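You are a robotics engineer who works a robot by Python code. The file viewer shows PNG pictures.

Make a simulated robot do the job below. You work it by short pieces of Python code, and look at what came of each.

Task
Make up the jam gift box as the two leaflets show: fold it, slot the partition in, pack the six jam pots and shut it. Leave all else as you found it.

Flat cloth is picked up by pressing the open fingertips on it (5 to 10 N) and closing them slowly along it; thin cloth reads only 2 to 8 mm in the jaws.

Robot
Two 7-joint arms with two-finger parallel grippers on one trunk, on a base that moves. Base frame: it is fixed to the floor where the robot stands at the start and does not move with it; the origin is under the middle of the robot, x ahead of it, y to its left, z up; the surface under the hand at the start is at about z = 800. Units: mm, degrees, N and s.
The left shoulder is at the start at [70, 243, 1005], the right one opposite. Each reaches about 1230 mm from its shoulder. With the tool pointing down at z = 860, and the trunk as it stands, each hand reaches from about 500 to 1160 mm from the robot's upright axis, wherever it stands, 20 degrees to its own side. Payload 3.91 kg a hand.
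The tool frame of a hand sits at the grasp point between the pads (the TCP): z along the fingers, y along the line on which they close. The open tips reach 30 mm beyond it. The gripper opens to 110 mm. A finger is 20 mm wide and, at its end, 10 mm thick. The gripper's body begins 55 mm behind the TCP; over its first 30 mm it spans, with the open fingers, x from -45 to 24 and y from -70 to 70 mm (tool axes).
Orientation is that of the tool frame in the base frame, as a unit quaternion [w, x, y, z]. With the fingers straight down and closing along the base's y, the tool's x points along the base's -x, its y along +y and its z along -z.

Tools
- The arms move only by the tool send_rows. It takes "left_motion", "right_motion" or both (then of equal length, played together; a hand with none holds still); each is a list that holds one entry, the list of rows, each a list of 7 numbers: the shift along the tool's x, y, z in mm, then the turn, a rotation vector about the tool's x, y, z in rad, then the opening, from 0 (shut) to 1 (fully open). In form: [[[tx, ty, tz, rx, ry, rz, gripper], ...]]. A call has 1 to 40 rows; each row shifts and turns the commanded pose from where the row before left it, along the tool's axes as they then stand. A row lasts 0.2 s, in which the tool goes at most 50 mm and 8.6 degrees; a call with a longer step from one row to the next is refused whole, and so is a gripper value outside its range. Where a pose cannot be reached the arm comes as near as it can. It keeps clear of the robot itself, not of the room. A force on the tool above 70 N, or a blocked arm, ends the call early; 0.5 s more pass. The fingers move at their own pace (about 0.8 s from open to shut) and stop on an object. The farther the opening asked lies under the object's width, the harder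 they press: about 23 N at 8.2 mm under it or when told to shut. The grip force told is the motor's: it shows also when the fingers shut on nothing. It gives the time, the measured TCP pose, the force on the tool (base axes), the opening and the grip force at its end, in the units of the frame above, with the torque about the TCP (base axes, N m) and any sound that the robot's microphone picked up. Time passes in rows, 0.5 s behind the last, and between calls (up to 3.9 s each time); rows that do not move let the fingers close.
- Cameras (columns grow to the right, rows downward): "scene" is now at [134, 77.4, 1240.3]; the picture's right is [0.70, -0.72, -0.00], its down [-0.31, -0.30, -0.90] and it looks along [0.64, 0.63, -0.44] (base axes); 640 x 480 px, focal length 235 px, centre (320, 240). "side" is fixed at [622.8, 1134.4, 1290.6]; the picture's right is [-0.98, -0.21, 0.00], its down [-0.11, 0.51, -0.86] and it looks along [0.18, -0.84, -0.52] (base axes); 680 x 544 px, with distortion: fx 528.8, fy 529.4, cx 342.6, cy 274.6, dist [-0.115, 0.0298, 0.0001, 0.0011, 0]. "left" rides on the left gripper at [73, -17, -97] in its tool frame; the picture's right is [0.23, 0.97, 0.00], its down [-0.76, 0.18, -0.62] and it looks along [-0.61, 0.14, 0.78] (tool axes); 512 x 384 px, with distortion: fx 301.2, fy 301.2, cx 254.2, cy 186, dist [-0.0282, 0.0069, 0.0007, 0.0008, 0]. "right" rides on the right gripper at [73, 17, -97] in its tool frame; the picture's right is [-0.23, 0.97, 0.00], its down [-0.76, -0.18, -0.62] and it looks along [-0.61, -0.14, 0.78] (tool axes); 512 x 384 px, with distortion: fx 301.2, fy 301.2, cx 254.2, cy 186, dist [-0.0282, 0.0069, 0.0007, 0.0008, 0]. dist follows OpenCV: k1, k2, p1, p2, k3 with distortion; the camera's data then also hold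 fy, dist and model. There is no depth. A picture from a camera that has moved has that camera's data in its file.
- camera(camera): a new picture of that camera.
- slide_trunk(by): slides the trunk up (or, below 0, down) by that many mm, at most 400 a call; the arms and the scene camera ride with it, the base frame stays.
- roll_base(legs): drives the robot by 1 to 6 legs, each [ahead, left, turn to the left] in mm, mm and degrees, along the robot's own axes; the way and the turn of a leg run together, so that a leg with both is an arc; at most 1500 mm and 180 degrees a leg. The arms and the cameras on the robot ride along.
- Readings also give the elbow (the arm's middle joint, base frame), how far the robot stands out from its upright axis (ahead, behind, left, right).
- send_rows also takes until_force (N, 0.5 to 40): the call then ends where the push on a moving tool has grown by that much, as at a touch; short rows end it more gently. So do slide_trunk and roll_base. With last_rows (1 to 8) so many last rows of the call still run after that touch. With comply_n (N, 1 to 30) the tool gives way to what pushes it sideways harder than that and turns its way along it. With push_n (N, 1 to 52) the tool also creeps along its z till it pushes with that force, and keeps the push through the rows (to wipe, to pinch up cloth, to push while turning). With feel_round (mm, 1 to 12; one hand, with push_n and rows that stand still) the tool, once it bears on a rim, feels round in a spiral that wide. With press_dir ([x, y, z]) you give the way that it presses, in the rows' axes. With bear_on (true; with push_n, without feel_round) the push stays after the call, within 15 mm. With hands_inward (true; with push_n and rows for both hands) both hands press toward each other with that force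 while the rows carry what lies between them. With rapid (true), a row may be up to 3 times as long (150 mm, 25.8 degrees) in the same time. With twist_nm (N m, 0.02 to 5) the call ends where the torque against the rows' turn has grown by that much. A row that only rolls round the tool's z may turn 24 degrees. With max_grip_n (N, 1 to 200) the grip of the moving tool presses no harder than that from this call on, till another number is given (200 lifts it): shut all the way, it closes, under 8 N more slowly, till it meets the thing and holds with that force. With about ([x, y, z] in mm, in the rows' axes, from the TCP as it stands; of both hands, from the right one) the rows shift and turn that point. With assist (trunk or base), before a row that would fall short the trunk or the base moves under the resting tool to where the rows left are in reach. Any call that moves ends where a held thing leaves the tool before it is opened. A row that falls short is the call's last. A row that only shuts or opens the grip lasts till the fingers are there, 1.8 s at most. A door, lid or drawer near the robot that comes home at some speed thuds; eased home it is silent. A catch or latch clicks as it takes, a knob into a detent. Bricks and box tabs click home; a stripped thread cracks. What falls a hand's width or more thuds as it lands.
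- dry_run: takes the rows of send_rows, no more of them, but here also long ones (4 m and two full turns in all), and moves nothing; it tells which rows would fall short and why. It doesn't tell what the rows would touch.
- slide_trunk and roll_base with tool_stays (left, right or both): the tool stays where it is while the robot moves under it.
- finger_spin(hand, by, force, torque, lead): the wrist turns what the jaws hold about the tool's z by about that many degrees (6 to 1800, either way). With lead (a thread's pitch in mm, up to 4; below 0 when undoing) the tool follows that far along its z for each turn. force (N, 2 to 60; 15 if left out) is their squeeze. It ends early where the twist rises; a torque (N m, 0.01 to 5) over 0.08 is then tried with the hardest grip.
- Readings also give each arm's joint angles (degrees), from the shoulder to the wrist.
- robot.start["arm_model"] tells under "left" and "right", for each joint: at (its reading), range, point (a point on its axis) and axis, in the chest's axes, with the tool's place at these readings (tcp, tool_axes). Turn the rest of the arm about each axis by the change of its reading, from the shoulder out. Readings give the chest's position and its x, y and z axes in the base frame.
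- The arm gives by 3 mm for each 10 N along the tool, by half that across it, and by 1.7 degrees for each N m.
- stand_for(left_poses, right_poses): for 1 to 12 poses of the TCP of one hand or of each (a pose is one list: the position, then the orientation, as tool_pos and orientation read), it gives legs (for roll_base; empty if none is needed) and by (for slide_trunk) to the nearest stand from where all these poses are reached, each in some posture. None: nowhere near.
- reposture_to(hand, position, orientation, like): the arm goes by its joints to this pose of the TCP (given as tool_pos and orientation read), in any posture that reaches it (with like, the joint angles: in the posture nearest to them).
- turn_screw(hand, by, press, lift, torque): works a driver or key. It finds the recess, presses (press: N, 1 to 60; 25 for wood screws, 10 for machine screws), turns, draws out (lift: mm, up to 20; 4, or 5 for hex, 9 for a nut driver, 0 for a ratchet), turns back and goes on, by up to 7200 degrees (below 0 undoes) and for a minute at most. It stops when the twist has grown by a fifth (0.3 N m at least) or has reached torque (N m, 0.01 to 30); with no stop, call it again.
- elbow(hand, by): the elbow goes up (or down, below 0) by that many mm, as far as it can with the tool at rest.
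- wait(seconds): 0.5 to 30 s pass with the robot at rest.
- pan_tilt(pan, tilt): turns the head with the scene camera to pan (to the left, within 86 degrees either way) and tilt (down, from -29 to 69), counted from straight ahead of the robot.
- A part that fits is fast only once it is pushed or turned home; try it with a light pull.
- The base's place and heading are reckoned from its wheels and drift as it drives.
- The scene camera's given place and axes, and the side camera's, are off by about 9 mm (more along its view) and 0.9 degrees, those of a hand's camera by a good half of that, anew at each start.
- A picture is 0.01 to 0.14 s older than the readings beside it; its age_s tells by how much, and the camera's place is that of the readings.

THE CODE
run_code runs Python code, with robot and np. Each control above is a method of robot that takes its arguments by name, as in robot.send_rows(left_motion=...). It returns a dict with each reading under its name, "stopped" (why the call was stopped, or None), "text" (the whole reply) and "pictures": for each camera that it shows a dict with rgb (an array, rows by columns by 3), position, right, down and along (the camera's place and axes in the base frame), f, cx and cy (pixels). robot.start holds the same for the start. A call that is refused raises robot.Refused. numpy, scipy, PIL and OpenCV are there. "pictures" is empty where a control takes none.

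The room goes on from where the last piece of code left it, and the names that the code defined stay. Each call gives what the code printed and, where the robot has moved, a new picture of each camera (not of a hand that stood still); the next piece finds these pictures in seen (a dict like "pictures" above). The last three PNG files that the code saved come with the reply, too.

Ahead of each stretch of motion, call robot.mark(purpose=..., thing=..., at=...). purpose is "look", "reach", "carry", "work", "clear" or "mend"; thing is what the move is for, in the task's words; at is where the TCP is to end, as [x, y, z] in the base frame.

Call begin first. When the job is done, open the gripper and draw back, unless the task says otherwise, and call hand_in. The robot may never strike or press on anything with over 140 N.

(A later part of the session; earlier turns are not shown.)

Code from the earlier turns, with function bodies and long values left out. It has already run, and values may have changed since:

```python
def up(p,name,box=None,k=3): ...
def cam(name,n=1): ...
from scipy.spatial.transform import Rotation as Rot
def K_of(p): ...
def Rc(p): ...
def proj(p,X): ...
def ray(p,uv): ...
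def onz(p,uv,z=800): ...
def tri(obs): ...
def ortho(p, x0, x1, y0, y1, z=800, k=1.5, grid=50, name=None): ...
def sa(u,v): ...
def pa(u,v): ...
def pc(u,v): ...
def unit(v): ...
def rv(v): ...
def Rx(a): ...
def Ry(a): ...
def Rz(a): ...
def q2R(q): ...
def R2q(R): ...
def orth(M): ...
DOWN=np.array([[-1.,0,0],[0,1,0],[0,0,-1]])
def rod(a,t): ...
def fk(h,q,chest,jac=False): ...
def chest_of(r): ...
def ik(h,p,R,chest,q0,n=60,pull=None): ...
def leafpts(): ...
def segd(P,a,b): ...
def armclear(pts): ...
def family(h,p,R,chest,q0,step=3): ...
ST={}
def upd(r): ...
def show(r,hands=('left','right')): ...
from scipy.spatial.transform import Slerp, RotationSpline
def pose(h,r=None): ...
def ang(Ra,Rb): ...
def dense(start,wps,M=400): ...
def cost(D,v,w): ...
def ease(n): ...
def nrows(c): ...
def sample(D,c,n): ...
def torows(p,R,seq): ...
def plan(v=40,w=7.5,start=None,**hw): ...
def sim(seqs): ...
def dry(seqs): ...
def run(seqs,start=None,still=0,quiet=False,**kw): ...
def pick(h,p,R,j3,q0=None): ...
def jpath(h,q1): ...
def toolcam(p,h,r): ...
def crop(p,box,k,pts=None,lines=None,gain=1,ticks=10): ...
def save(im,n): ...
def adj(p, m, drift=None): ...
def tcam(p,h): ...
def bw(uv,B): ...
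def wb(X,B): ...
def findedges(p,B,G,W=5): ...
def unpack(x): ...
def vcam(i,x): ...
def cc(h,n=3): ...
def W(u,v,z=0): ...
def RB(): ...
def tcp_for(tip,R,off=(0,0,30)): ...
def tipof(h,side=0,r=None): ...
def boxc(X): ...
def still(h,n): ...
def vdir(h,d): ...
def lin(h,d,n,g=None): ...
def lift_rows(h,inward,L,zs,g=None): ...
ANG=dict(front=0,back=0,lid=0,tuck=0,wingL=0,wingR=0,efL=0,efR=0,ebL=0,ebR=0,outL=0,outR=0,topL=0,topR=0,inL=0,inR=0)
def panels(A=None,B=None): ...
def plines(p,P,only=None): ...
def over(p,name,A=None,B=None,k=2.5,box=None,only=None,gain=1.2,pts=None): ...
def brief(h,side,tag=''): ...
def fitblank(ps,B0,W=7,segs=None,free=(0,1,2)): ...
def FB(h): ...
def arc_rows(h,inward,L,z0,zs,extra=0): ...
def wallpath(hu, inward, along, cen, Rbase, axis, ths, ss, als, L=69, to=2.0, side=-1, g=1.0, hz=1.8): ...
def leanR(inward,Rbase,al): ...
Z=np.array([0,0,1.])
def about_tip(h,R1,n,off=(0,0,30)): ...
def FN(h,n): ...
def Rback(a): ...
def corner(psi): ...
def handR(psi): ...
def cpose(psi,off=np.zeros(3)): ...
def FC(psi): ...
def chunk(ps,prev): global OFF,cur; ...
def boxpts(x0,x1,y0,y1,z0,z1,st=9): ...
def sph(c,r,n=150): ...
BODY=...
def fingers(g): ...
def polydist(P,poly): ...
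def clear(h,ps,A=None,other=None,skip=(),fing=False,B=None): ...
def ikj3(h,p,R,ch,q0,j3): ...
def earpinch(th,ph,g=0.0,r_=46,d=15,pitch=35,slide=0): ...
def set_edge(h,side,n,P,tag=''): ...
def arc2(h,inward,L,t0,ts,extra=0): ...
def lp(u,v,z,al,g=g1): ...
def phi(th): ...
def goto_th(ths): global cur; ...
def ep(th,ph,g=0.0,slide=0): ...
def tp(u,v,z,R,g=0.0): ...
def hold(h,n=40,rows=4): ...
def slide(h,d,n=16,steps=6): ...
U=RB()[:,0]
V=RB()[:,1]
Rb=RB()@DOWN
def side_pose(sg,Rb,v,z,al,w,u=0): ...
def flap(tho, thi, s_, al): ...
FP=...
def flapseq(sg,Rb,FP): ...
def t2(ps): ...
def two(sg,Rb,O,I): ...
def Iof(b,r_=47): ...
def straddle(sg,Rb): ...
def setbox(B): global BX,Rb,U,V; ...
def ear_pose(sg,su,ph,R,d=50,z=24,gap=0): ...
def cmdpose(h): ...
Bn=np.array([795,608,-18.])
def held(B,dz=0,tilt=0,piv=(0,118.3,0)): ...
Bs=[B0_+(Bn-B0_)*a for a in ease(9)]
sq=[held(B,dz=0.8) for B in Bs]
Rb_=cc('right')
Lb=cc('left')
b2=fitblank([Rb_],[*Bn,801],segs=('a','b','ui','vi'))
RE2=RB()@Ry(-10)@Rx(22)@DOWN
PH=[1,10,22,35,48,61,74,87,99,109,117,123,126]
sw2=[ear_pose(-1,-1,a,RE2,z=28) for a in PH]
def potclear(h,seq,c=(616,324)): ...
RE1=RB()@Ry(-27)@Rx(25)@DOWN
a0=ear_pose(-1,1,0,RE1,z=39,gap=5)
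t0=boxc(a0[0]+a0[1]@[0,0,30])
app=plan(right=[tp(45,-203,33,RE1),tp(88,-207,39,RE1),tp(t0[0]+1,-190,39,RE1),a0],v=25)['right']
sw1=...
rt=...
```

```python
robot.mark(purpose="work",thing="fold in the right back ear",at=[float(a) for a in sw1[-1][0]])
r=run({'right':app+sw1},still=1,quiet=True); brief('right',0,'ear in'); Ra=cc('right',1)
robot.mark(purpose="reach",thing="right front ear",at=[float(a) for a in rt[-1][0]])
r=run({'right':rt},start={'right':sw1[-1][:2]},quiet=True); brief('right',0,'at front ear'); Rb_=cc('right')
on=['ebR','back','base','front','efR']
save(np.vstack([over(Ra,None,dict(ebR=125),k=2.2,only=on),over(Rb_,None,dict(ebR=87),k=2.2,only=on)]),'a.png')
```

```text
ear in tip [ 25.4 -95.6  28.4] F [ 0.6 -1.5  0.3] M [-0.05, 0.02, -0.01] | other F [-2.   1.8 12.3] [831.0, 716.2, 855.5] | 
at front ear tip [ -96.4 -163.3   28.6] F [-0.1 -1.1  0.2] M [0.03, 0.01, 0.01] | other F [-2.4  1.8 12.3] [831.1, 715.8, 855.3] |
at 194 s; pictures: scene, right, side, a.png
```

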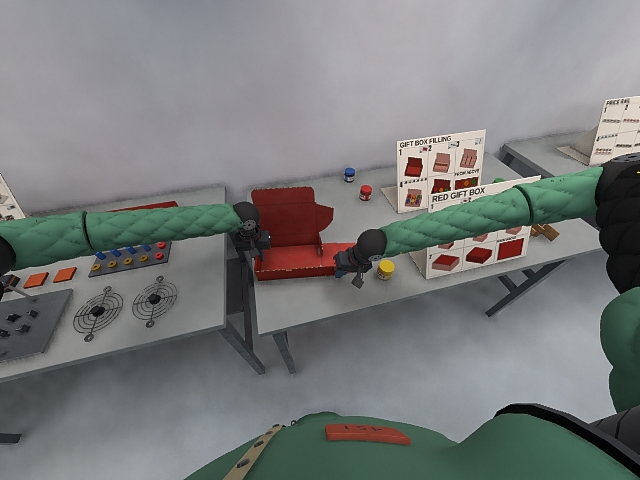

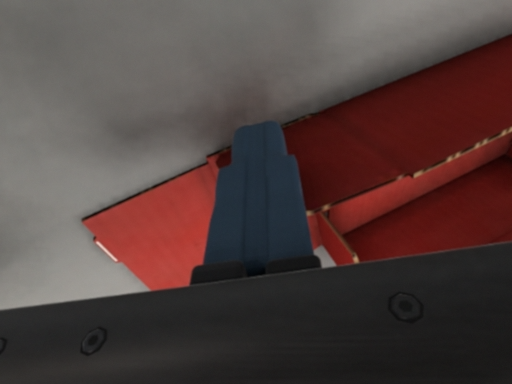

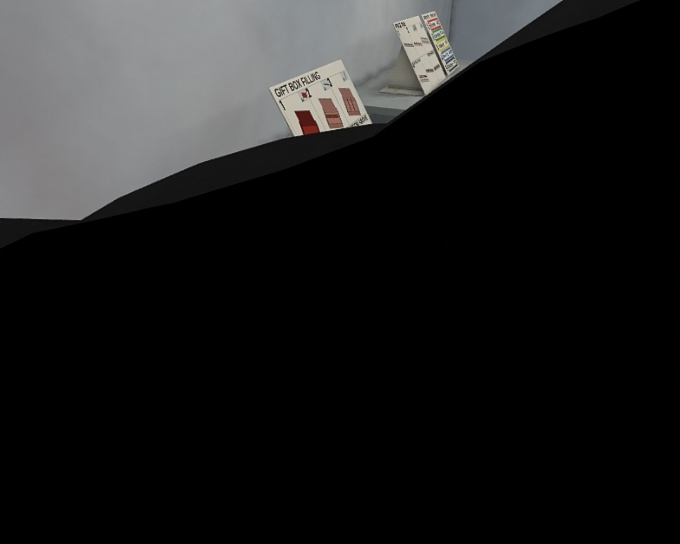

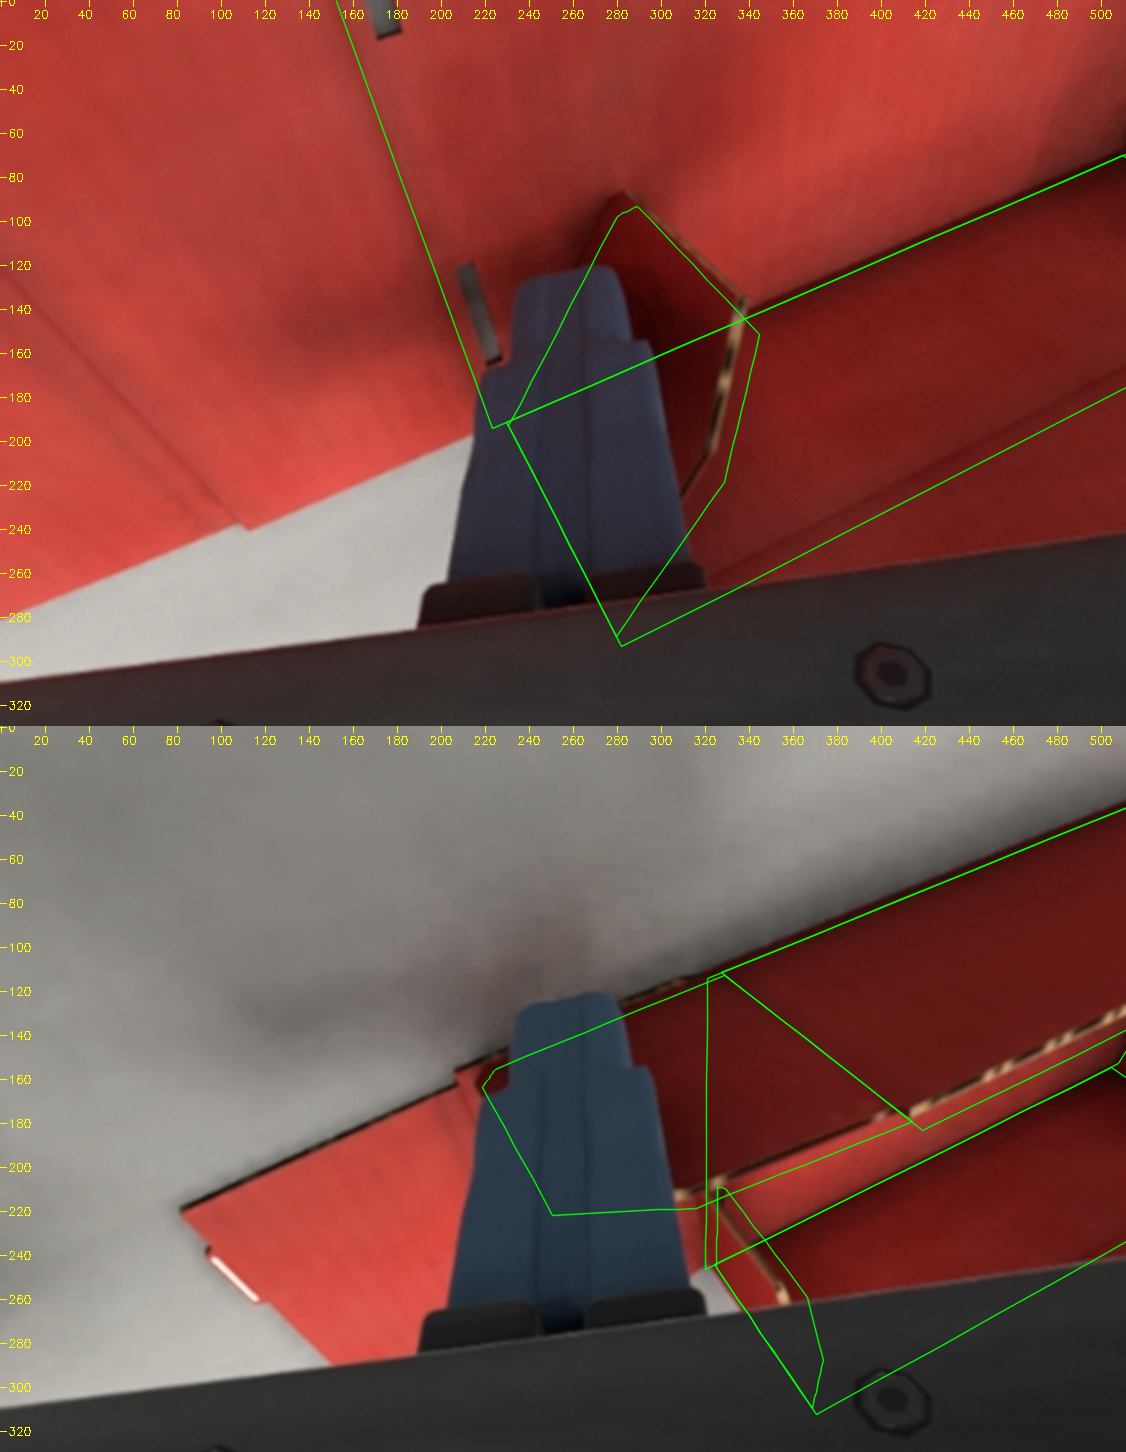

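```python
ANG.update(ebR=87)
robot.mark(purpose="work",thing="fold in the right front ear",at=[float(a) for a in sw2[-1][0]])
r=run({'right':sw2},start={'right':rt[-1][:2]},still=1,quiet=True); brief('right',0,'ear in')
ANG.update(efR=87); ZT=798.
wait_=side_pose(-1,Rb,274,54,36,95)
out=plan(right=[tp(-24,-128,31,RE2),tp(-16,-185,52,leanR(V,Rb,30),0.25),wait_],v=28,start={'right':sw2[-1][:2]})['right']
sw=flapseq(-1,Rb,FP); sim({'right':out+sw[5:]}); print('pot',potclear('right',out+sw[5:]))
for ps in out[1::2]: print('out',boxc(ps[0]+ps[1]@[0,-55*ps[2],30]),clear('right',ps))
s1,s2,BS=straddle(-1,Rb)
rel=plan(right=[side_pose(-1,Rb,64,95,20,20),side_pose(-1,Rb,82,128,28,24),side_pose(-1,Rb,122,148,36,55),side_pose(-1,Rb,170,128,43,100),side_pose(-1,Rb,180,85,45,110)],v=24,start={'right':sw[-1][:2]})['right']
sim({'right':out+sw[5:]+rel+s1+s2})
q=np.array(ST['right_joint angles'])
for i,ps in enumerate(out+sw[5:]+rel+s1+s2):
    q,e,pts=ik('right',ps[0],ps[1],chest_of(ST),q)
    if i%5==0: print(i,q,round(e,1),round(armclear(pts)))
```

```text
ear in tip [-25.3 -96.6  29.4] F [-1.1 -0.9  0.4] M [-0.03, 0.01, 0.02] | other F [ 0.7  0.4 11.3] [830.7, 715.1, 854.1] | 
 sim right 27 rows q [  94.8   28.8 -124.4  106.8  -92.9   44.5 -100.2] elb [ 540.9  146.8 1346. ] minclear 17 err 0.0
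pot 44
out [ -25.3 -115.6   30.7] body front 45 | fing efR -1 | table 79/25.3 | hand 129
out [ -20.4 -165.2   36. ] body efR 76 | fing efR 26 | table 83/30.8 | hand 180
out [ -10.4 -225.7   47.6] body wingR 87 | fing inR 39 | table 97/42.3 | hand 219
out [  -1.8 -266.2   52.8] body wingR 98 | fing inR 47 | table 108/47.1 | hand 231
 sim right 62 rows q [  97.8   24.7 -133.5  105.2  -93.8   49.6  -97.7] elb [ 561.7  174.7 1369.4] minclear 17 err 0.0
0 [  83.1   41.2 -117.   114.2 -118.7   41.3  -94.2] 0.0 109
5 [  86.    53.  -117.6  110.8  -81.6   35.  -130.5] 0.0 44
10 [  84.3   55.1 -112.7  110.6  -71.4   33.7 -139.6] 0.0 38
15 [  87.3   51.  -113.2  112.2  -74.5   32.9 -131.5] 0.0 76
20 [  91.4   40.6 -117.9  110.8  -84.7   33.4 -114.6] 0.0 120
25 [  94.7   29.3 -124.1  107.1  -92.7   43.9 -100.6] 0.0 158
30 [  95.1   37.4 -120.1  111.   -87.4   38.3 -108.5] 0.0 148
35 [  85.8   52.6 -111.2  112.2  -69.    31.4 -137.4] 0.0 69
40 [  81.8   49.6 -111.8  109.2  -69.7   27.8 -139.1] 0.0 56
45 [  82.1   46.3 -113.   108.5  -71.9   25.8 -135.4] 0.0 65
50 [  96.8   31.9 -128.6  108.2  -91.5   39.9 -103.6] 0.0 141
55 [  97.9   25.1 -132.2  105.6  -93.1   48.4  -98. ] 0.0 166
60 [  97.8   24.6 -133.4  105.1  -93.7   49.6  -97.6] 0.0 162
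at 197 s; pictures: scene, right, side
```

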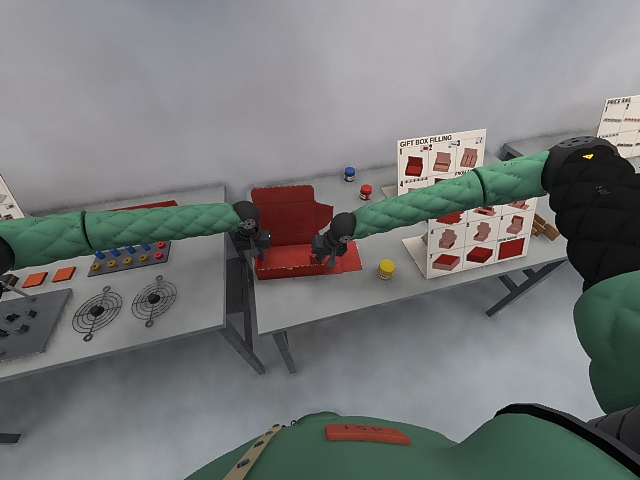

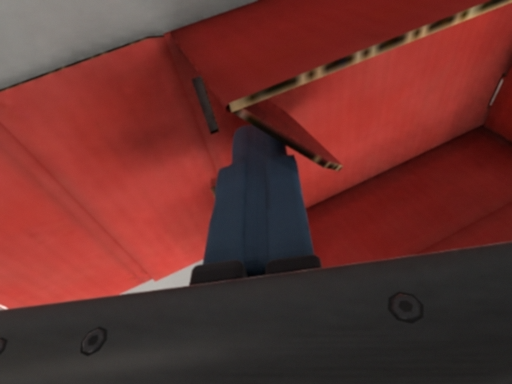

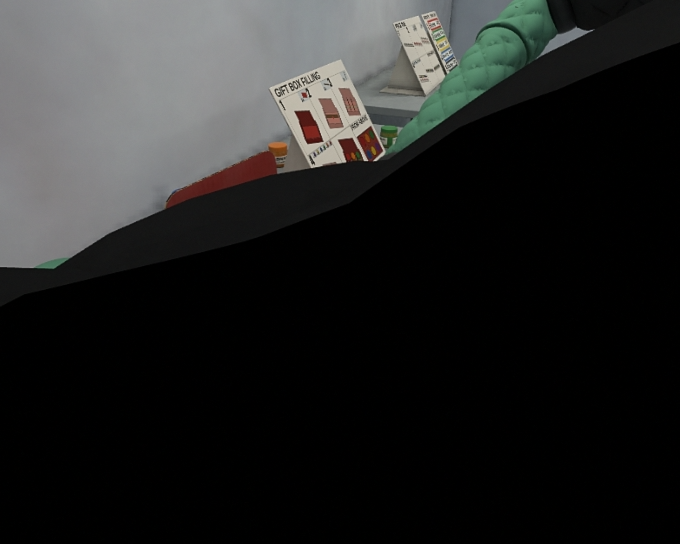

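```python
wait_=side_pose(-1,Rb,270,55,29,100)
out=plan(right=[tp(-24,-128,31,RE2),tp(-16,-180,52,leanR(V,Rb,26),0.25),wait_],v=28,start={'right':sw2[-1][:2]})['right']
sim({'right':out})
robot.mark(purpose="reach",thing="right side flap",at=[float(a) for a in wait_[0]])
r=run({'right':out},start={'right':sw2[-1][:2]},quiet=True); show(r,['right'])
R_a=cc('right')
pl0,Rl0=pose('left'); piv=W(0,118.3,2.5)
def tilted(a,dz=0): T=rv(-U*np.radians(a)); return (piv+T@(pl0-piv)+Z*dz,T@Rl0,0.0)
tl=[tilted(0,0.8)]+[tilted(12*a,1.0) for a in ease(7)]
print(clear('left',tl[-1]),round(t2(tl[-1])))
over(R_a,'a.png',only=['ebR','efR','outR','inR','base']);
```

```text
sim right 9 rows q [  88.2   54.2 -117.5  110.8  -81.9   39.2 -130.1] elb [ 350.7    5.6 1297.8] minclear 39 err 0.0
t 198.6 stopped: None
  right p [719.9, 379.0, 905.2] z [0.156, 0.457, -0.875] y [0.274, 0.832, 0.483] F [-0.2, 0.1, 0.5] M [-0.01, 0.0, 0.03] open 100.0 g 0.0
     q [88.1, 55.3, -117.1, 112.0, -83.4, 39.2, -129.4] elb [340.0, 5.9, 1307.1] leafclear 43
  >> right joints allow a turn about the tool's z of: [310.0, -40.0]
body outL 41 | fing outL -1 | table 96/25.5 | hand 244 55
at 199 s; pictures: scene, right, side, a.png
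```

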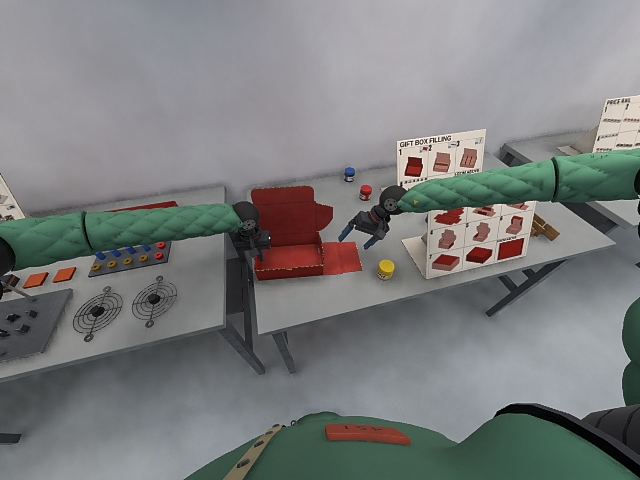

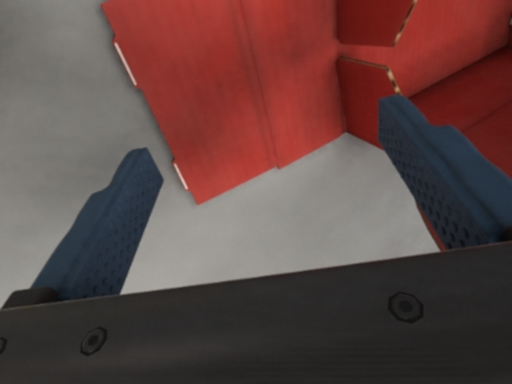

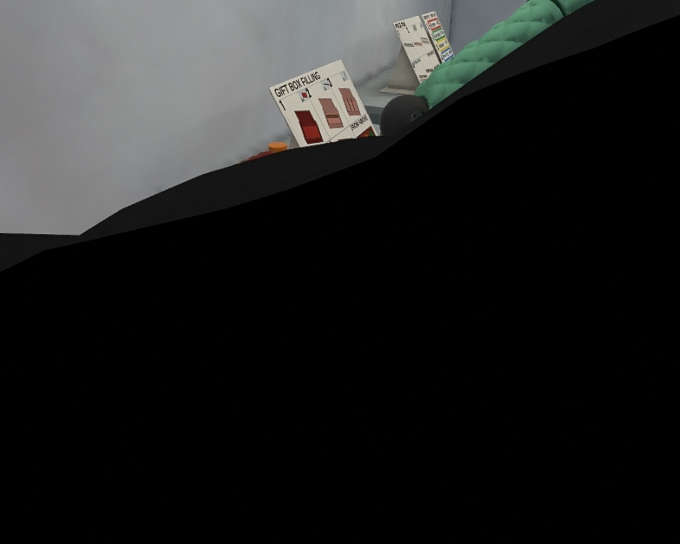

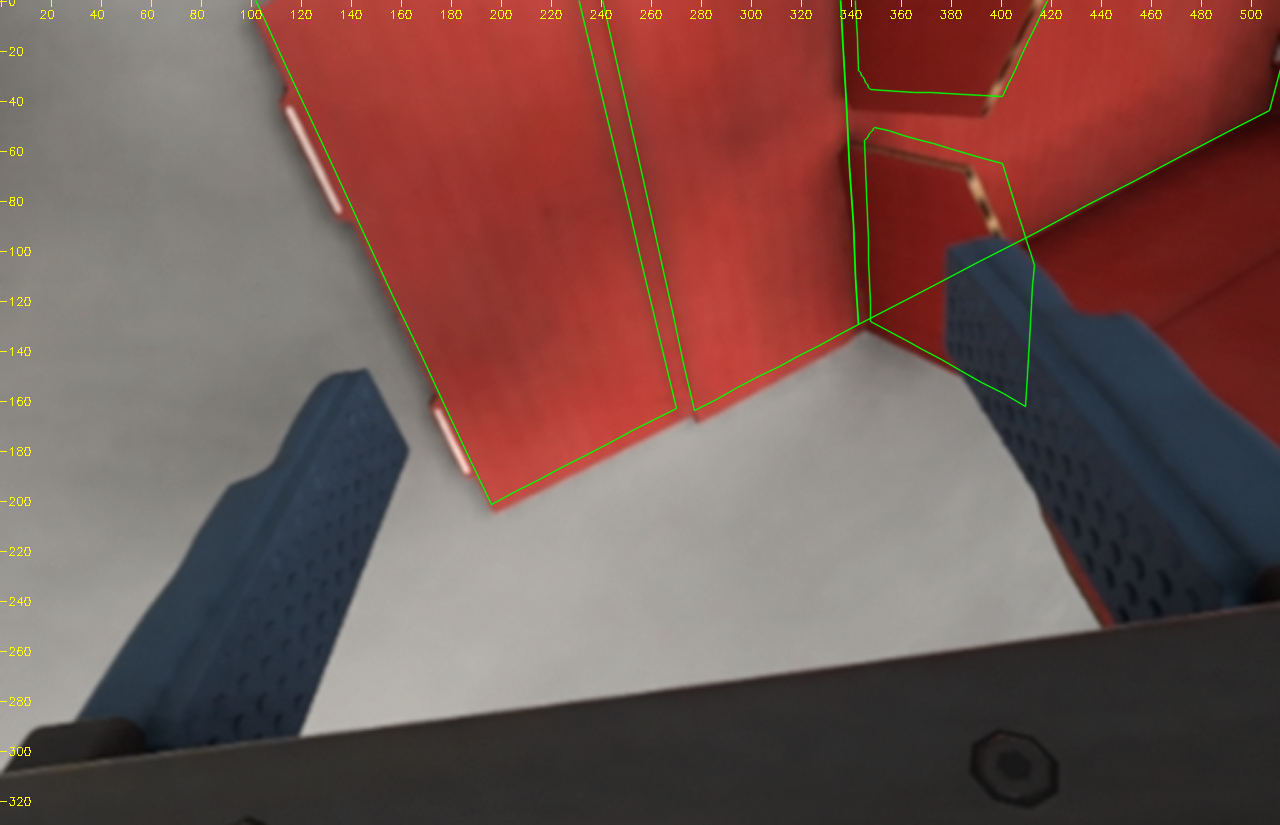

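```python
setbox([798.0,607.5,-17.9])
robot.mark(purpose="work",thing="tilt the box to get under the right flap",at=[float(a) for a in tl[-1][0]])
r=run({'left':tl},start={'left':cmdpose('left')},still=1,quiet=True); show(r,['left'])
R_a=cc('right')
P=panels(); 
def tP(P,a): T=rv(-U*np.radians(a)); return {k:(v-piv)@T.T+piv for k,v in P.items()}
save(crop(R_a,(0,0,512,330),2.5,lines=plines(R_a,tP(P,12),['outR','inR']),gain=1.2,ticks=20),'a.png')
```

```text
t 200.5 stopped: None
  left p [834.5, 725.7, 853.6] z [-0.065, -0.189, -0.98] y [0.305, 0.931, -0.2] F [-0.3, -0.6, 2.5] M [0.01, -0.1, 0.03] open 8.5 g 18.5
     q [71.0, 46.3, -97.4, 106.7, 76.5, -63.7, 58.8] elb [713.7, 1227.3, 1197.5] leafclear 552
  >> left joints allow a turn about the tool's z of: [230.0, -120.0]
at 201 s; pictures: scene, left, side, a.png
```

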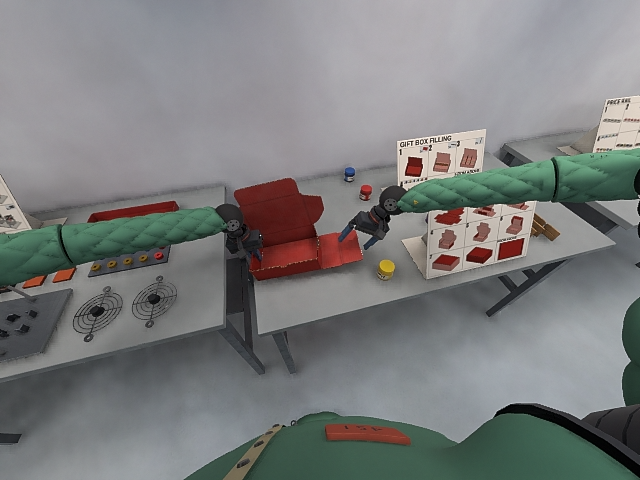

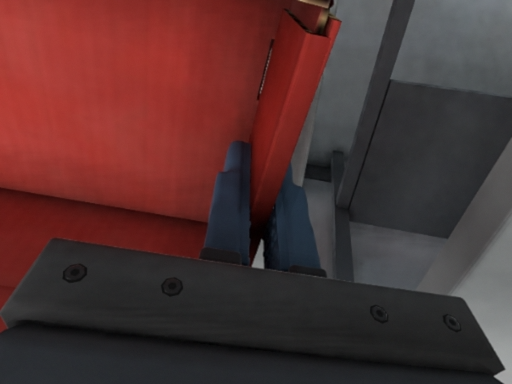

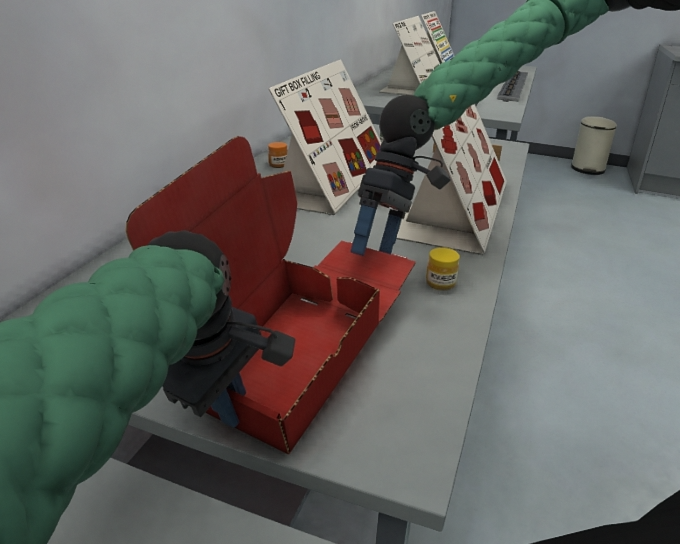

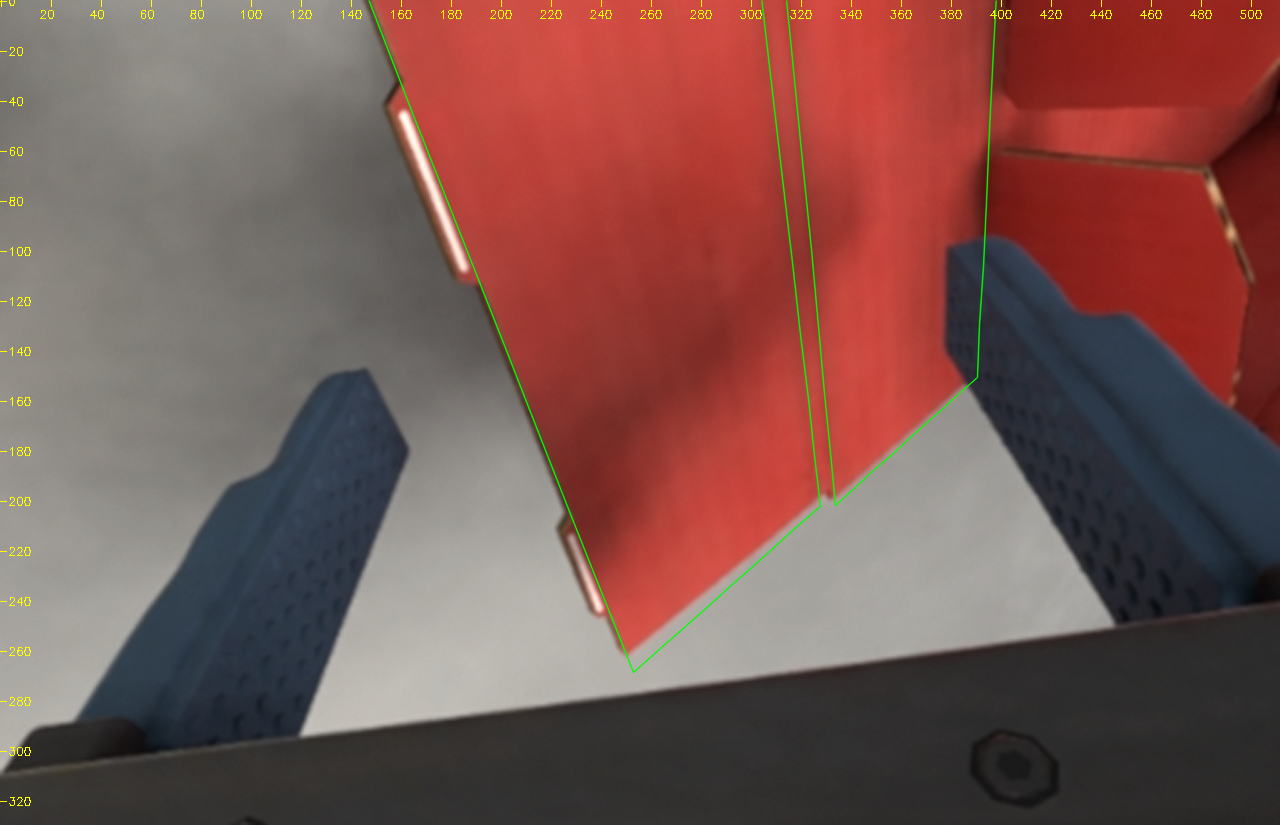

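```python
import inspect
print({k:v for k,v in ST.items() if k!='text'})
sw=flapseq(-1,Rb,FP)
for i,s in enumerate(sw):
    so=np.sign(s[1][:,1]@(-V)); print(i,FP[i],boxc(s[0]+s[1]@np.array([0,so*s[2]*55,30])))
pr=cc('right'); ps=cc('side'); psn=cc('scene')
up(pr,'r.png',(0,0,512,384),2); up(ps,'s.png',(0,0,680,544),2); up(psn,'sc.png',(0,0,640,480),2)
```

```text
{'stopped': None, 'time': 200.5, 'left_tool_pos': [834.5, 725.7, 853.6], 'left_orientation': [-0.017, 0.157, 0.982, -0.099], 'left_ft_force': [-0.3, -0.6, 2.5], 'left_moment': [0.01, -0.1, 0.03], 'left_opening': 8.5, 'left_gripper_force': 18.5, 'left_joint angles': [71.0, 46.3, -97.4, 106.7, 76.5, -63.7, 58.8], 'left_elbow': [713.7, 1227.3, 1197.5], 'right_tool_pos': [719.6, 379.1, 905.9], 'right_orientation': [0.041, 0.153, 0.956, 0.246], 'right_ft_force': [-0.3, -0.1, 0.4], 'right_moment': [-0.02, 0.01, -0.02], 'right_opening': 100.0, 'right_gripper_force': 0.1, 'right_joint angles': [88.1, 55.3, -117.1, 112.1, -83.5, 39.2, -129.3], 'right_elbow': [340.0, 5.9, 1307.1], 'trunk travel left (down, up)': [-777.0, 163.0], 'robot x, y, heading': [125.1, 757.6, -14.7], 'stands out': [760.0, 270.0, 693.0, 763.0], 'chest position': [134.4, 752.3, 1330.2], 'chest axes': [[0.9654, -0.2604, -0.009], [0.2605, 0.9655, 0.0006], [0.0085, -0.0029, 1.0]], 'head pan, tilt': [-8.1, 47.9], 'left_mean force': [-1.17, 1.68, 10.81], 'right_mean force': [0.27, -0.1, -0.18], "left joints allow a turn about the tool's z of": [230.0, -120.0], "right joints allow a turn about the tool's z of": [310.0, -40.0], 'right_still pressing with': 38, 'stopped in row 6 (left hand)': "the force on the tool changed by as much as was asked; the commanded pose now lies on the row's line, as far along as the tool got", 'stopped in row 4 (left hand)':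 "the force on the tool changed by as much as was asked; the commanded pose now lies on the row's line, as far along as the tool got", 'stopped in row 7 (left hand)': "the force on the tool changed by as much as was asked; the commanded pose now lies on the row's line, as far along as the tool got", 'stopped in row 10 (left hand)': "the force on the tool changed by as much as was asked; the commanded pose now lies on the row's line, as far along as the tool got", 'stopped in row 8 (left hand)': "the force on the tool changed by as much as was asked; the commanded pose now lies on the row's line, as far along as the tool got", 'stopped in row 5 (left hand)': "the force on the tool changed by as much as was asked; the commanded pose now lies on the row's line, as far along as the tool got", 'left_still pressing with': 13}
0 (0.5, 1, 10, 32, 110) [   0.  -254.1   -6. ]
1 (3, 3, 11, 34, 110) [  -0. -253.    2.]
2 (6, 7, 12, 36, 110) [  -0.  -250.7   13.7]
3 (10, 11, 13, 38, 110) [   0.  -246.6   27.7]
4 (16, 13, 14, 40, 105) [   0.  -240.2   43.6]
5 (23, 13, 15, 40, 95) [   0.  -232.3   58.6]
6 (31, 13, 16, 40, 80) [  -0.  -221.1   74.6]
7 (39, 13, 17, 40, 65) [   0.  -208.1   88.6]
8 (47, 13, 18, 40, 50) [   0.  -194.8   99.6]
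9 (55, 13, 18, 40, 38) [   0.  -180.6  109.5]
10 (63, 13, 18, 40, 28) [   0.  -165.2  117.4]
11 (71, 13, 18, 40, 22) [   0.  -148.8  123. ]
12 (79, 13, 18, 40, 20) [  -0.  -131.8  126.3]
13 (86, 14, 18, 40, 20) [  -0.  -115.7  127.1]
14 (90, 22, 18, 38, 20) [  -0.  -100.   124.9]
15 (91, 34, 18, 36, 20) [ -0.  -87.9 120. ]
16 (91, 47, 18, 33, 20) [ -0.  -78.5 112.8]
17 (91, 60, 18, 30, 20) [ -0.  -71.  103.9]
18 (91, 73, 18, 26, 20) [  0.  -66.   94.9]
19 (91, 86, 18, 22, 20) [ -0.  -62.7  85.1]
20 (91, 97, 18, 18, 20) [  0.  -61.4  76.3]
21 (91, 105, 18, 15, 20) [ -0.  -61.4  69.8]
22 (91, 109, 18, 14, 20) [ -0.  -61.7  66.6]
at 201 s; pictures: r.png, s.png, sc.png
```

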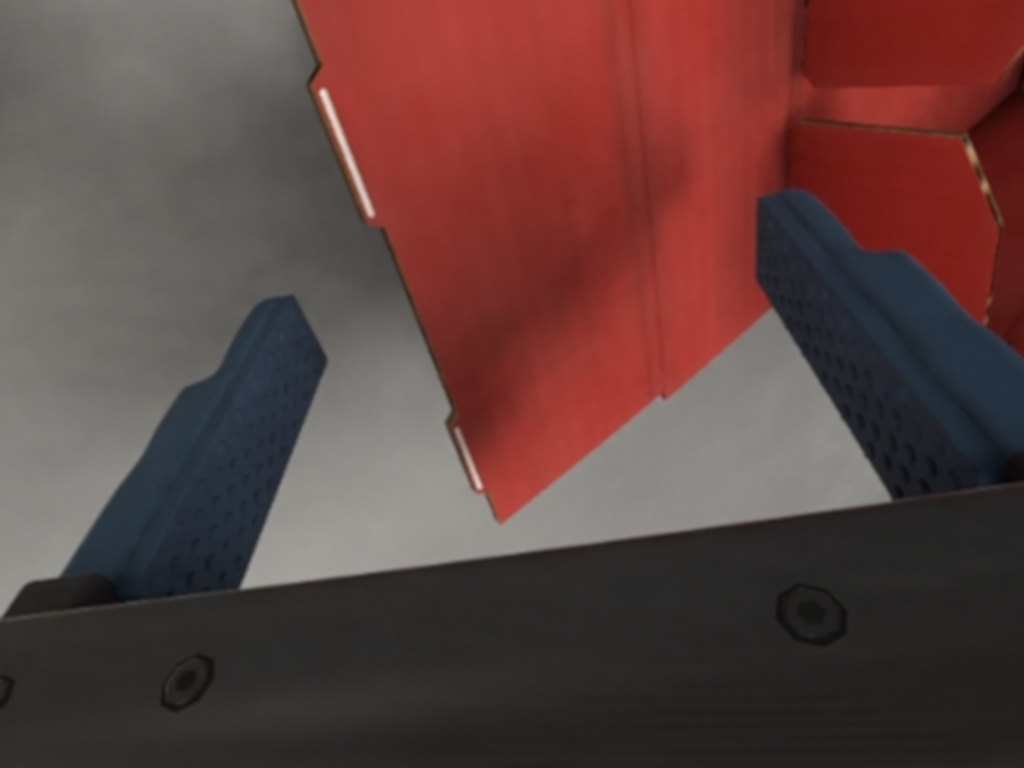

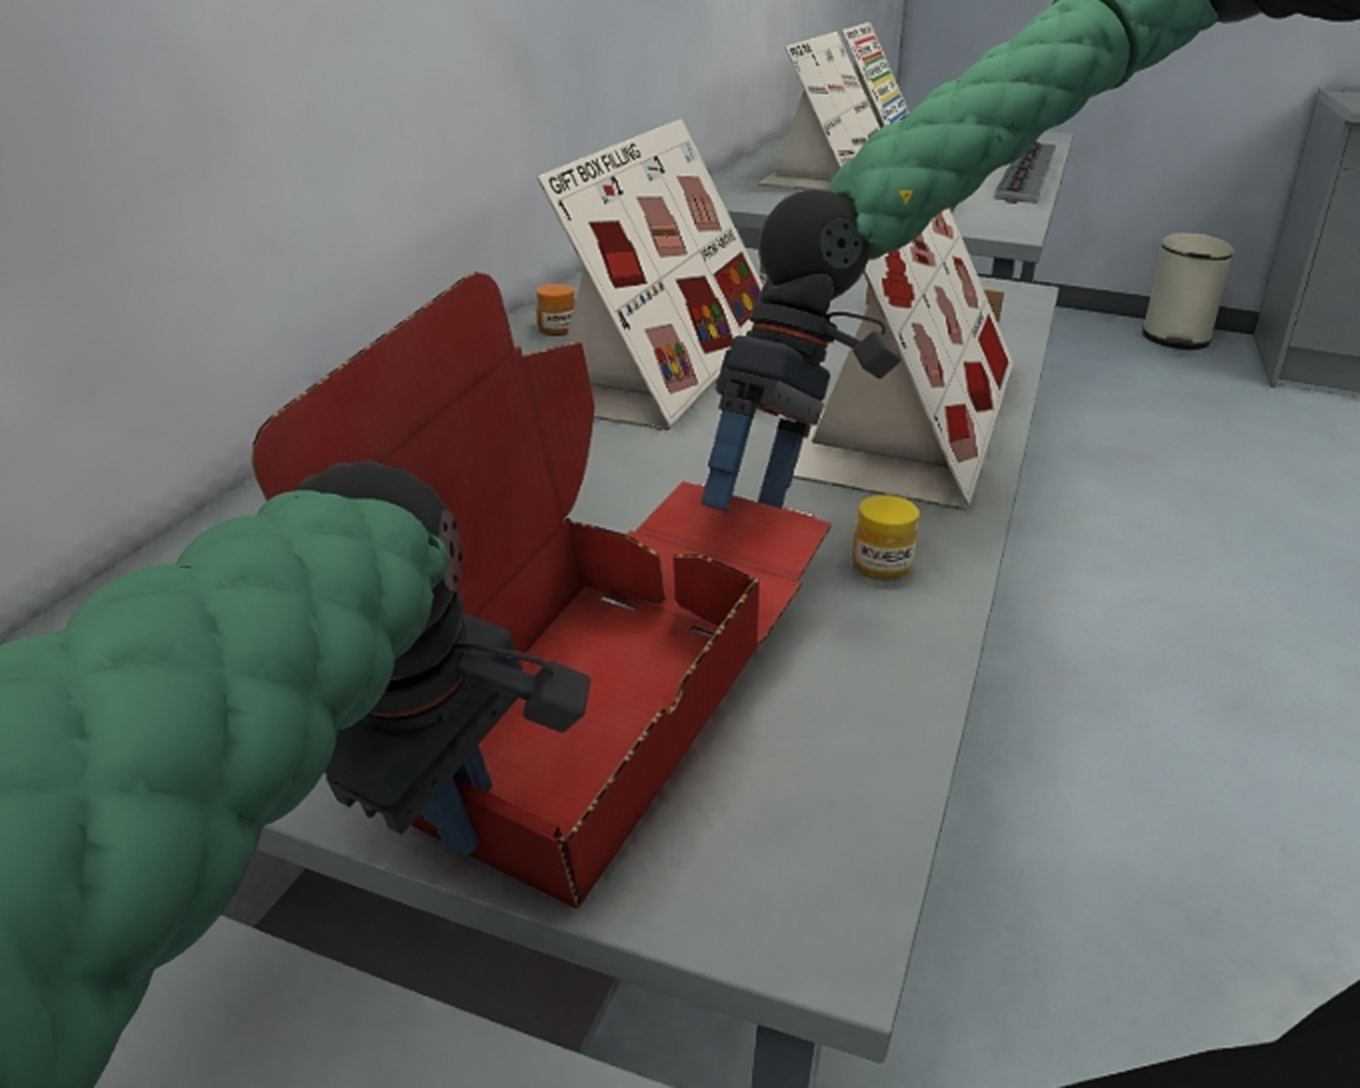

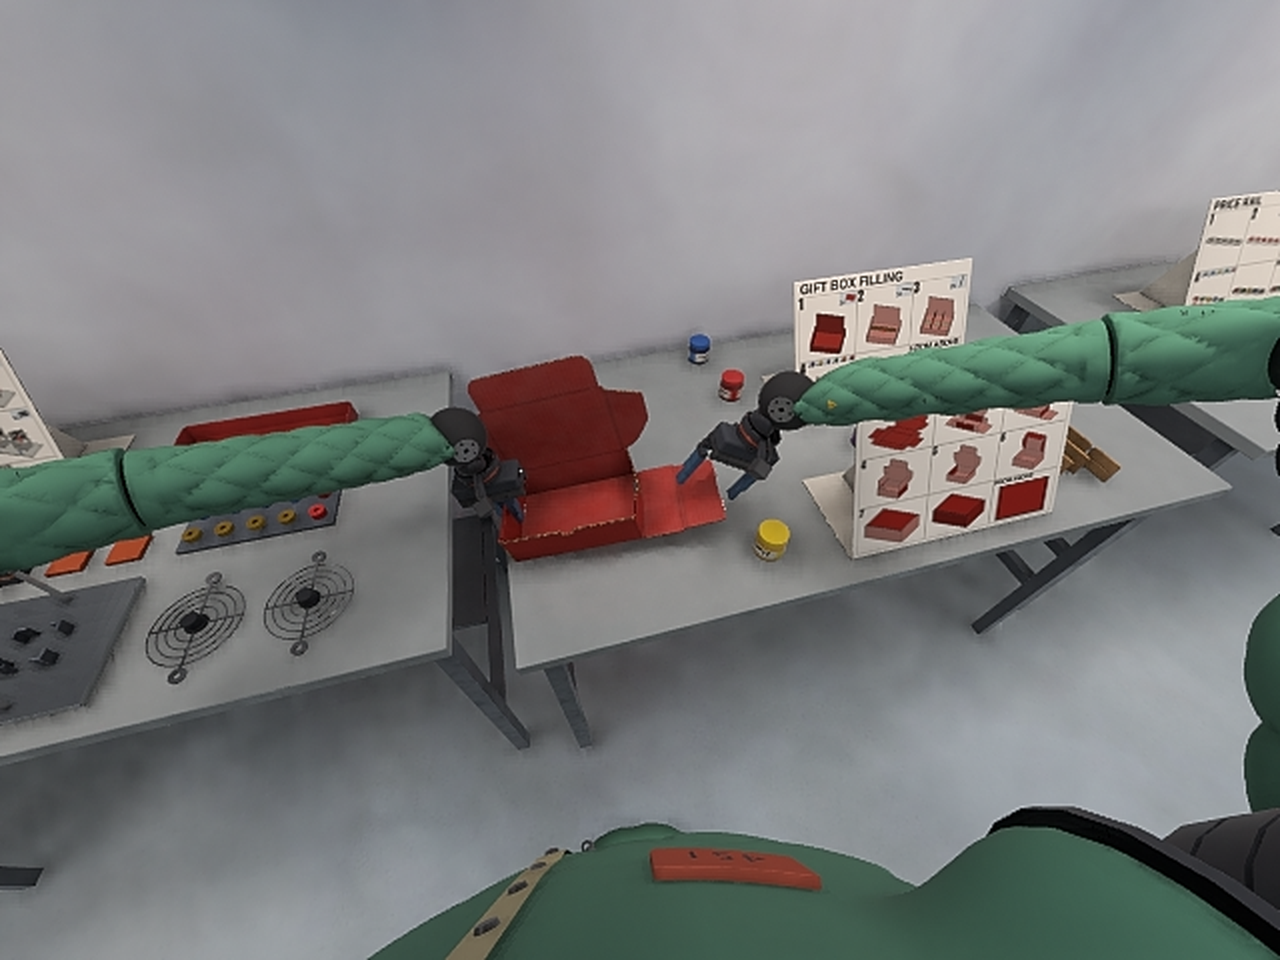

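```python
sR=plan(right=[side_pose(-1,Rb,248,56,35,97),sw[5]],v=14,w=4)['right']
print(len(sR))
n0=max(len(sR)-2,2)
aa=12*(1-ease(7))
sL=[tl[-1]]*n0+[tilted(a) for a in aa[:-1]]+[tilted(-0.5,-1)]
sR=sR+[sR[-1]]*(len(sL)-len(sR))
sim({'left':sL,'right':sR})
print(tl[-1][0],pose('left')[0],pl0)
robot.mark(purpose='work',thing='right side wall of the box',at=[float(x) for x in sw[5][0]])
r=run({'left':sL,'right':sR},start={'left':tl[-1][:2]})
```

```text
3
 sim left 9 rows q [  73.6   41.3 -101.   105.3   71.5  -72.9   65.1] elb [ 738.8 1178.  1204.6] minclear 503 err 0.0
 sim right 9 rows q [  82.2   55.1 -111.4  109.4  -71.2   34.2 -141.5] elb [ 341.     2.7 1268.4] minclear 30 err 0.0
[834.2 726.  854.9] [834.5 725.7 853.6] [830.7 715.3 853.9]
t 203.0 stopped: None
  left p [829.6, 715.2, 854.3] z [-0.001, 0.004, -1.0] y [0.308, 0.951, 0.004] F [-2.0, 2.3, 8.3] M [0.01, 0.33, -0.05] open 8.5 g 19.3
     q [74.2, 41.6, -101.3, 106.6, 71.3, -73.0, 66.1] elb [738.1, 1185.4, 1208.6] leafclear 501
  right p [732.2, 402.4, 908.3] z [0.194, 0.613, -0.766] y [0.238, 0.728, 0.643] F [-0.8, -0.4, -1.7] M [-0.01, -0.05, -0.04] open 95.1 g 0.6
     q [81.9, 55.9, -110.7, 110.2, -71.7, 34.4, -141.3] elb [329.7, 4.8, 1270.3] leafclear 30
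  >> left joints allow a turn about the tool's z of: [240.0, -110.0]
  >> right joints allow a turn about the tool's z of: [350.0, -30.0]
   miss left [-1.   0.3  1.5] 0.3
   miss right [ 0.3 -0.3 -1.8] 0.27
at 203 s; pictures: scene, right, left, side
```

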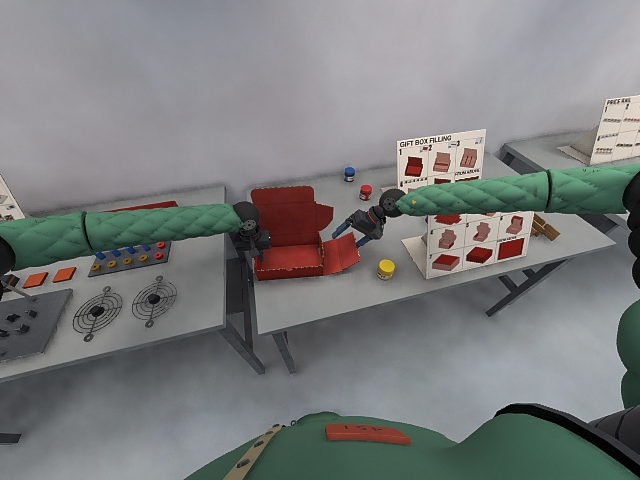

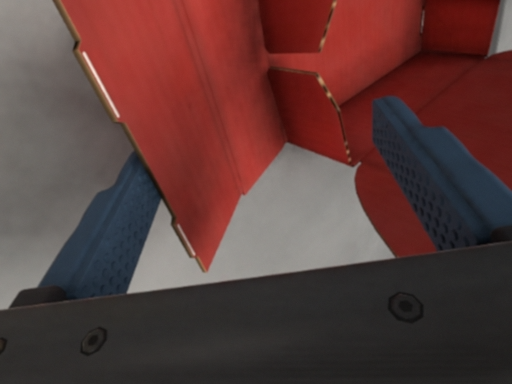

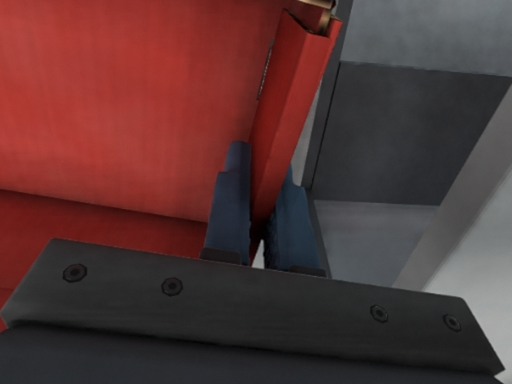

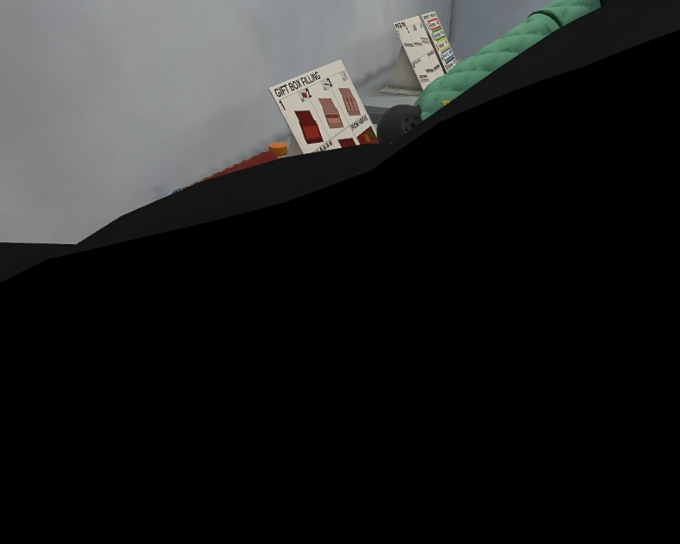

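```python
pr=cc('right')
over(pr,'r.png',A={'outR':24,'topR':5,'inR':5},k=2.2,box=(0,0,512,320))
rel=plan(right=[side_pose(-1,Rb,*a) for a in [(64,95,20,20),(82,128,28,24),(122,148,36,55),(170,128,43,100),(180,85,45,110)]],v=24,start={'right':sw[-1][:2]})
s1,s2,BS=straddle(-1,Rb)
sim({'right':sw[6:]}); 
q=np.array(ST['right_joint angles'],float); ch=chest_of(ST)
for i,(p,R,g) in enumerate(sw[6:]+rel['right']+s1+s2):
    q,e,pts=ik('right',p,R,ch,q)
    if i%3==0: print(i,np.round(q),round(armclear(pts)),round(e,1),clear('right',(p,R,g),skip=('outR','topR','inR')),potclear('right',(p,R,g)) if False else '')
```

```text
sim right 17 rows q [  93.1   29.5 -122.3  106.6  -93.9   46.2 -100.8] elb [ 538.3  140.2 1333.7] minclear 35 err 0.0
0 [  83.   55. -111.  110.  -72.   35. -140.] 35 0.0 body wingR 86 | fing ebR 76 | table 122/68.2 | hand 196 
3 [  85.   53. -111.  112.  -74.   35. -135.] 56 0.0 body wingR 78 | fing ebR 78 | table 143/103.1 | hand 188 
6 [  86.   50. -111.  112.  -76.   34. -129.] 81 0.0 body wingR 66 | fing ebR 61 | table 154/119.9 | hand 154 
9 [  89.   43. -114.  111.  -83.   34. -119.] 107 0.0 body wingR 57 | fing ebR 54 | table 155/114.1 | hand 108 
12 [  91.   36. -119.  109.  -90.   39. -108.] 131 0.0 body wingR 54 | fing ebR 49 | table 146/90.6 | hand 83 
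15 [  93.   30. -122.  107.  -94.   46. -101.] 151 0.0 body wingR 51 | fing ebR 41 | table 137/67.2 | hand 63 
18 [  93.   32. -121.  108.  -93.   44. -103.] 151 0.0 body wingR 53 | fing ebR 33 | table 148/76.6 | hand 65 
21 [  93.   42. -116.  112.  -85.   38. -114.] 136 0.0 body wingR 64 | fing ebR 68 | table 184/132.0 | hand 105 
24 [  86.   52. -110.  113.  -71.   33. -135.] 80 0.0 body wingR 83 | fing wingR 80 | table 173/116.4 | hand 151 
27 [  82.   52. -109.  111.  -69.   31. -139.] 56 0.0 body wingR 69 | fing ebR 68 | table 136/77.9 | hand 145 
30 [  80.   50. -110.  109.  -71.   29. -139.] 53 0.0 body wingR 56 | fing ebR 43 | table 103/44.9 | hand 120 
33 [  81.   47. -111.  108.  -73.   27. -135.] 63 0.0 body wingR 49 | fing ebR 10 | table 101/46.9 | hand 96 
36 [  83.   45. -114.  108.  -76.   28. -131.] 65 0.0 body wingR 48 | fing ebR 3 | table 95/48.4 | hand 109 
39 [  93.   36. -124.  108.  -91.   38. -108.] 118 0.0 body wingR 48 | fing ebR 3 | table 120/51.3 | hand 103 
42 [  96.   29. -128.  107.  -94.   47. -101.] 150 0.0 body wingR 48 | fing ebR 3 | table 125/46.0 | hand 85 
45 [  96.   26. -130.  105.  -95.   51.  -99.] 157 0.0 body wingR 46 | fing ebR 3 | table 119/35.5 | hand 81 
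48 [  96.   26. -131.  105.  -95.   51.  -98.] 154 0.0 body wingR 44 | fing efR 3 | table 112/27.8 | hand 86 
51 [  96.   26. -131.  105.  -95.   52.  -98.] 152 0.0 body ebR 43 | fing efR 3 | table 111/26.0 | hand 91 
at 203 s; pictures: r.png
```

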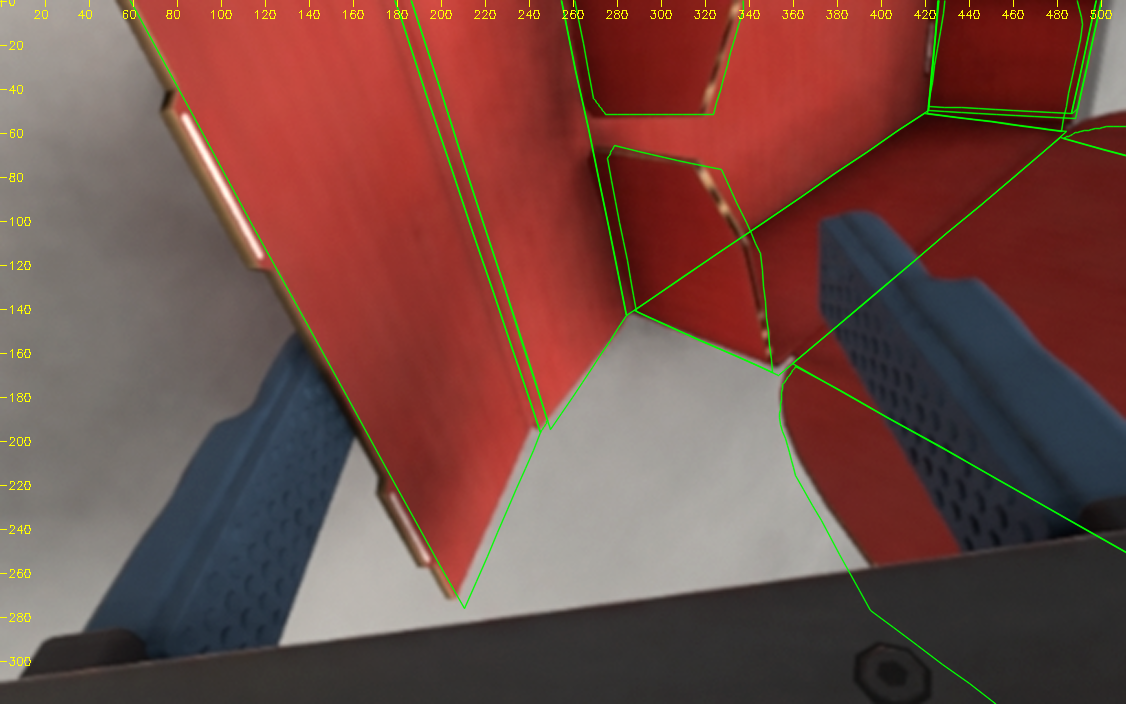

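```python
robot.mark(purpose='work',thing='right side wall of the box',at=[float(x) for x in sw[-1][0]])
r=run({'right':sw[6:]},start={'right':sw[5][:2]})
pr=cc('right')
over(pr,'r.png',A={'outR':91,'topR':55,'inR':55},k=2.2,box=(0,0,512,320))
```

```text
t 206.7 stopped: None
  left p [830.1, 715.3, 854.2] z [0.002, 0.002, -1.0] y [0.31, 0.951, 0.002] F [0.4, -0.5, 10.8] M [-0.06, 0.05, -0.05] open 8.5 g 19.4
     q [73.9, 41.4, -101.4, 106.4, 70.8, -72.7, 66.3] elb [738.8, 1182.9, 1211.0] leafclear 501
  right p [780.4, 551.5, 896.0] z [0.073, 0.23, -0.971] y [0.302, 0.922, 0.241] F [1.7, -0.6, 2.8] M [-0.06, -0.06, -0.01] open 20.2 g 0.1
     q [93.6, 29.8, -123.0, 107.6, -94.6, 45.5, -99.9] elb [532.1, 144.9, 1345.2] leafclear 158
  >> right joints allow a turn about the tool's z of: [270.0, -70.0]
   miss right [ 0.6  0.4 -0.1] 0.22
at 207 s; pictures: scene, right, side, r.png
```

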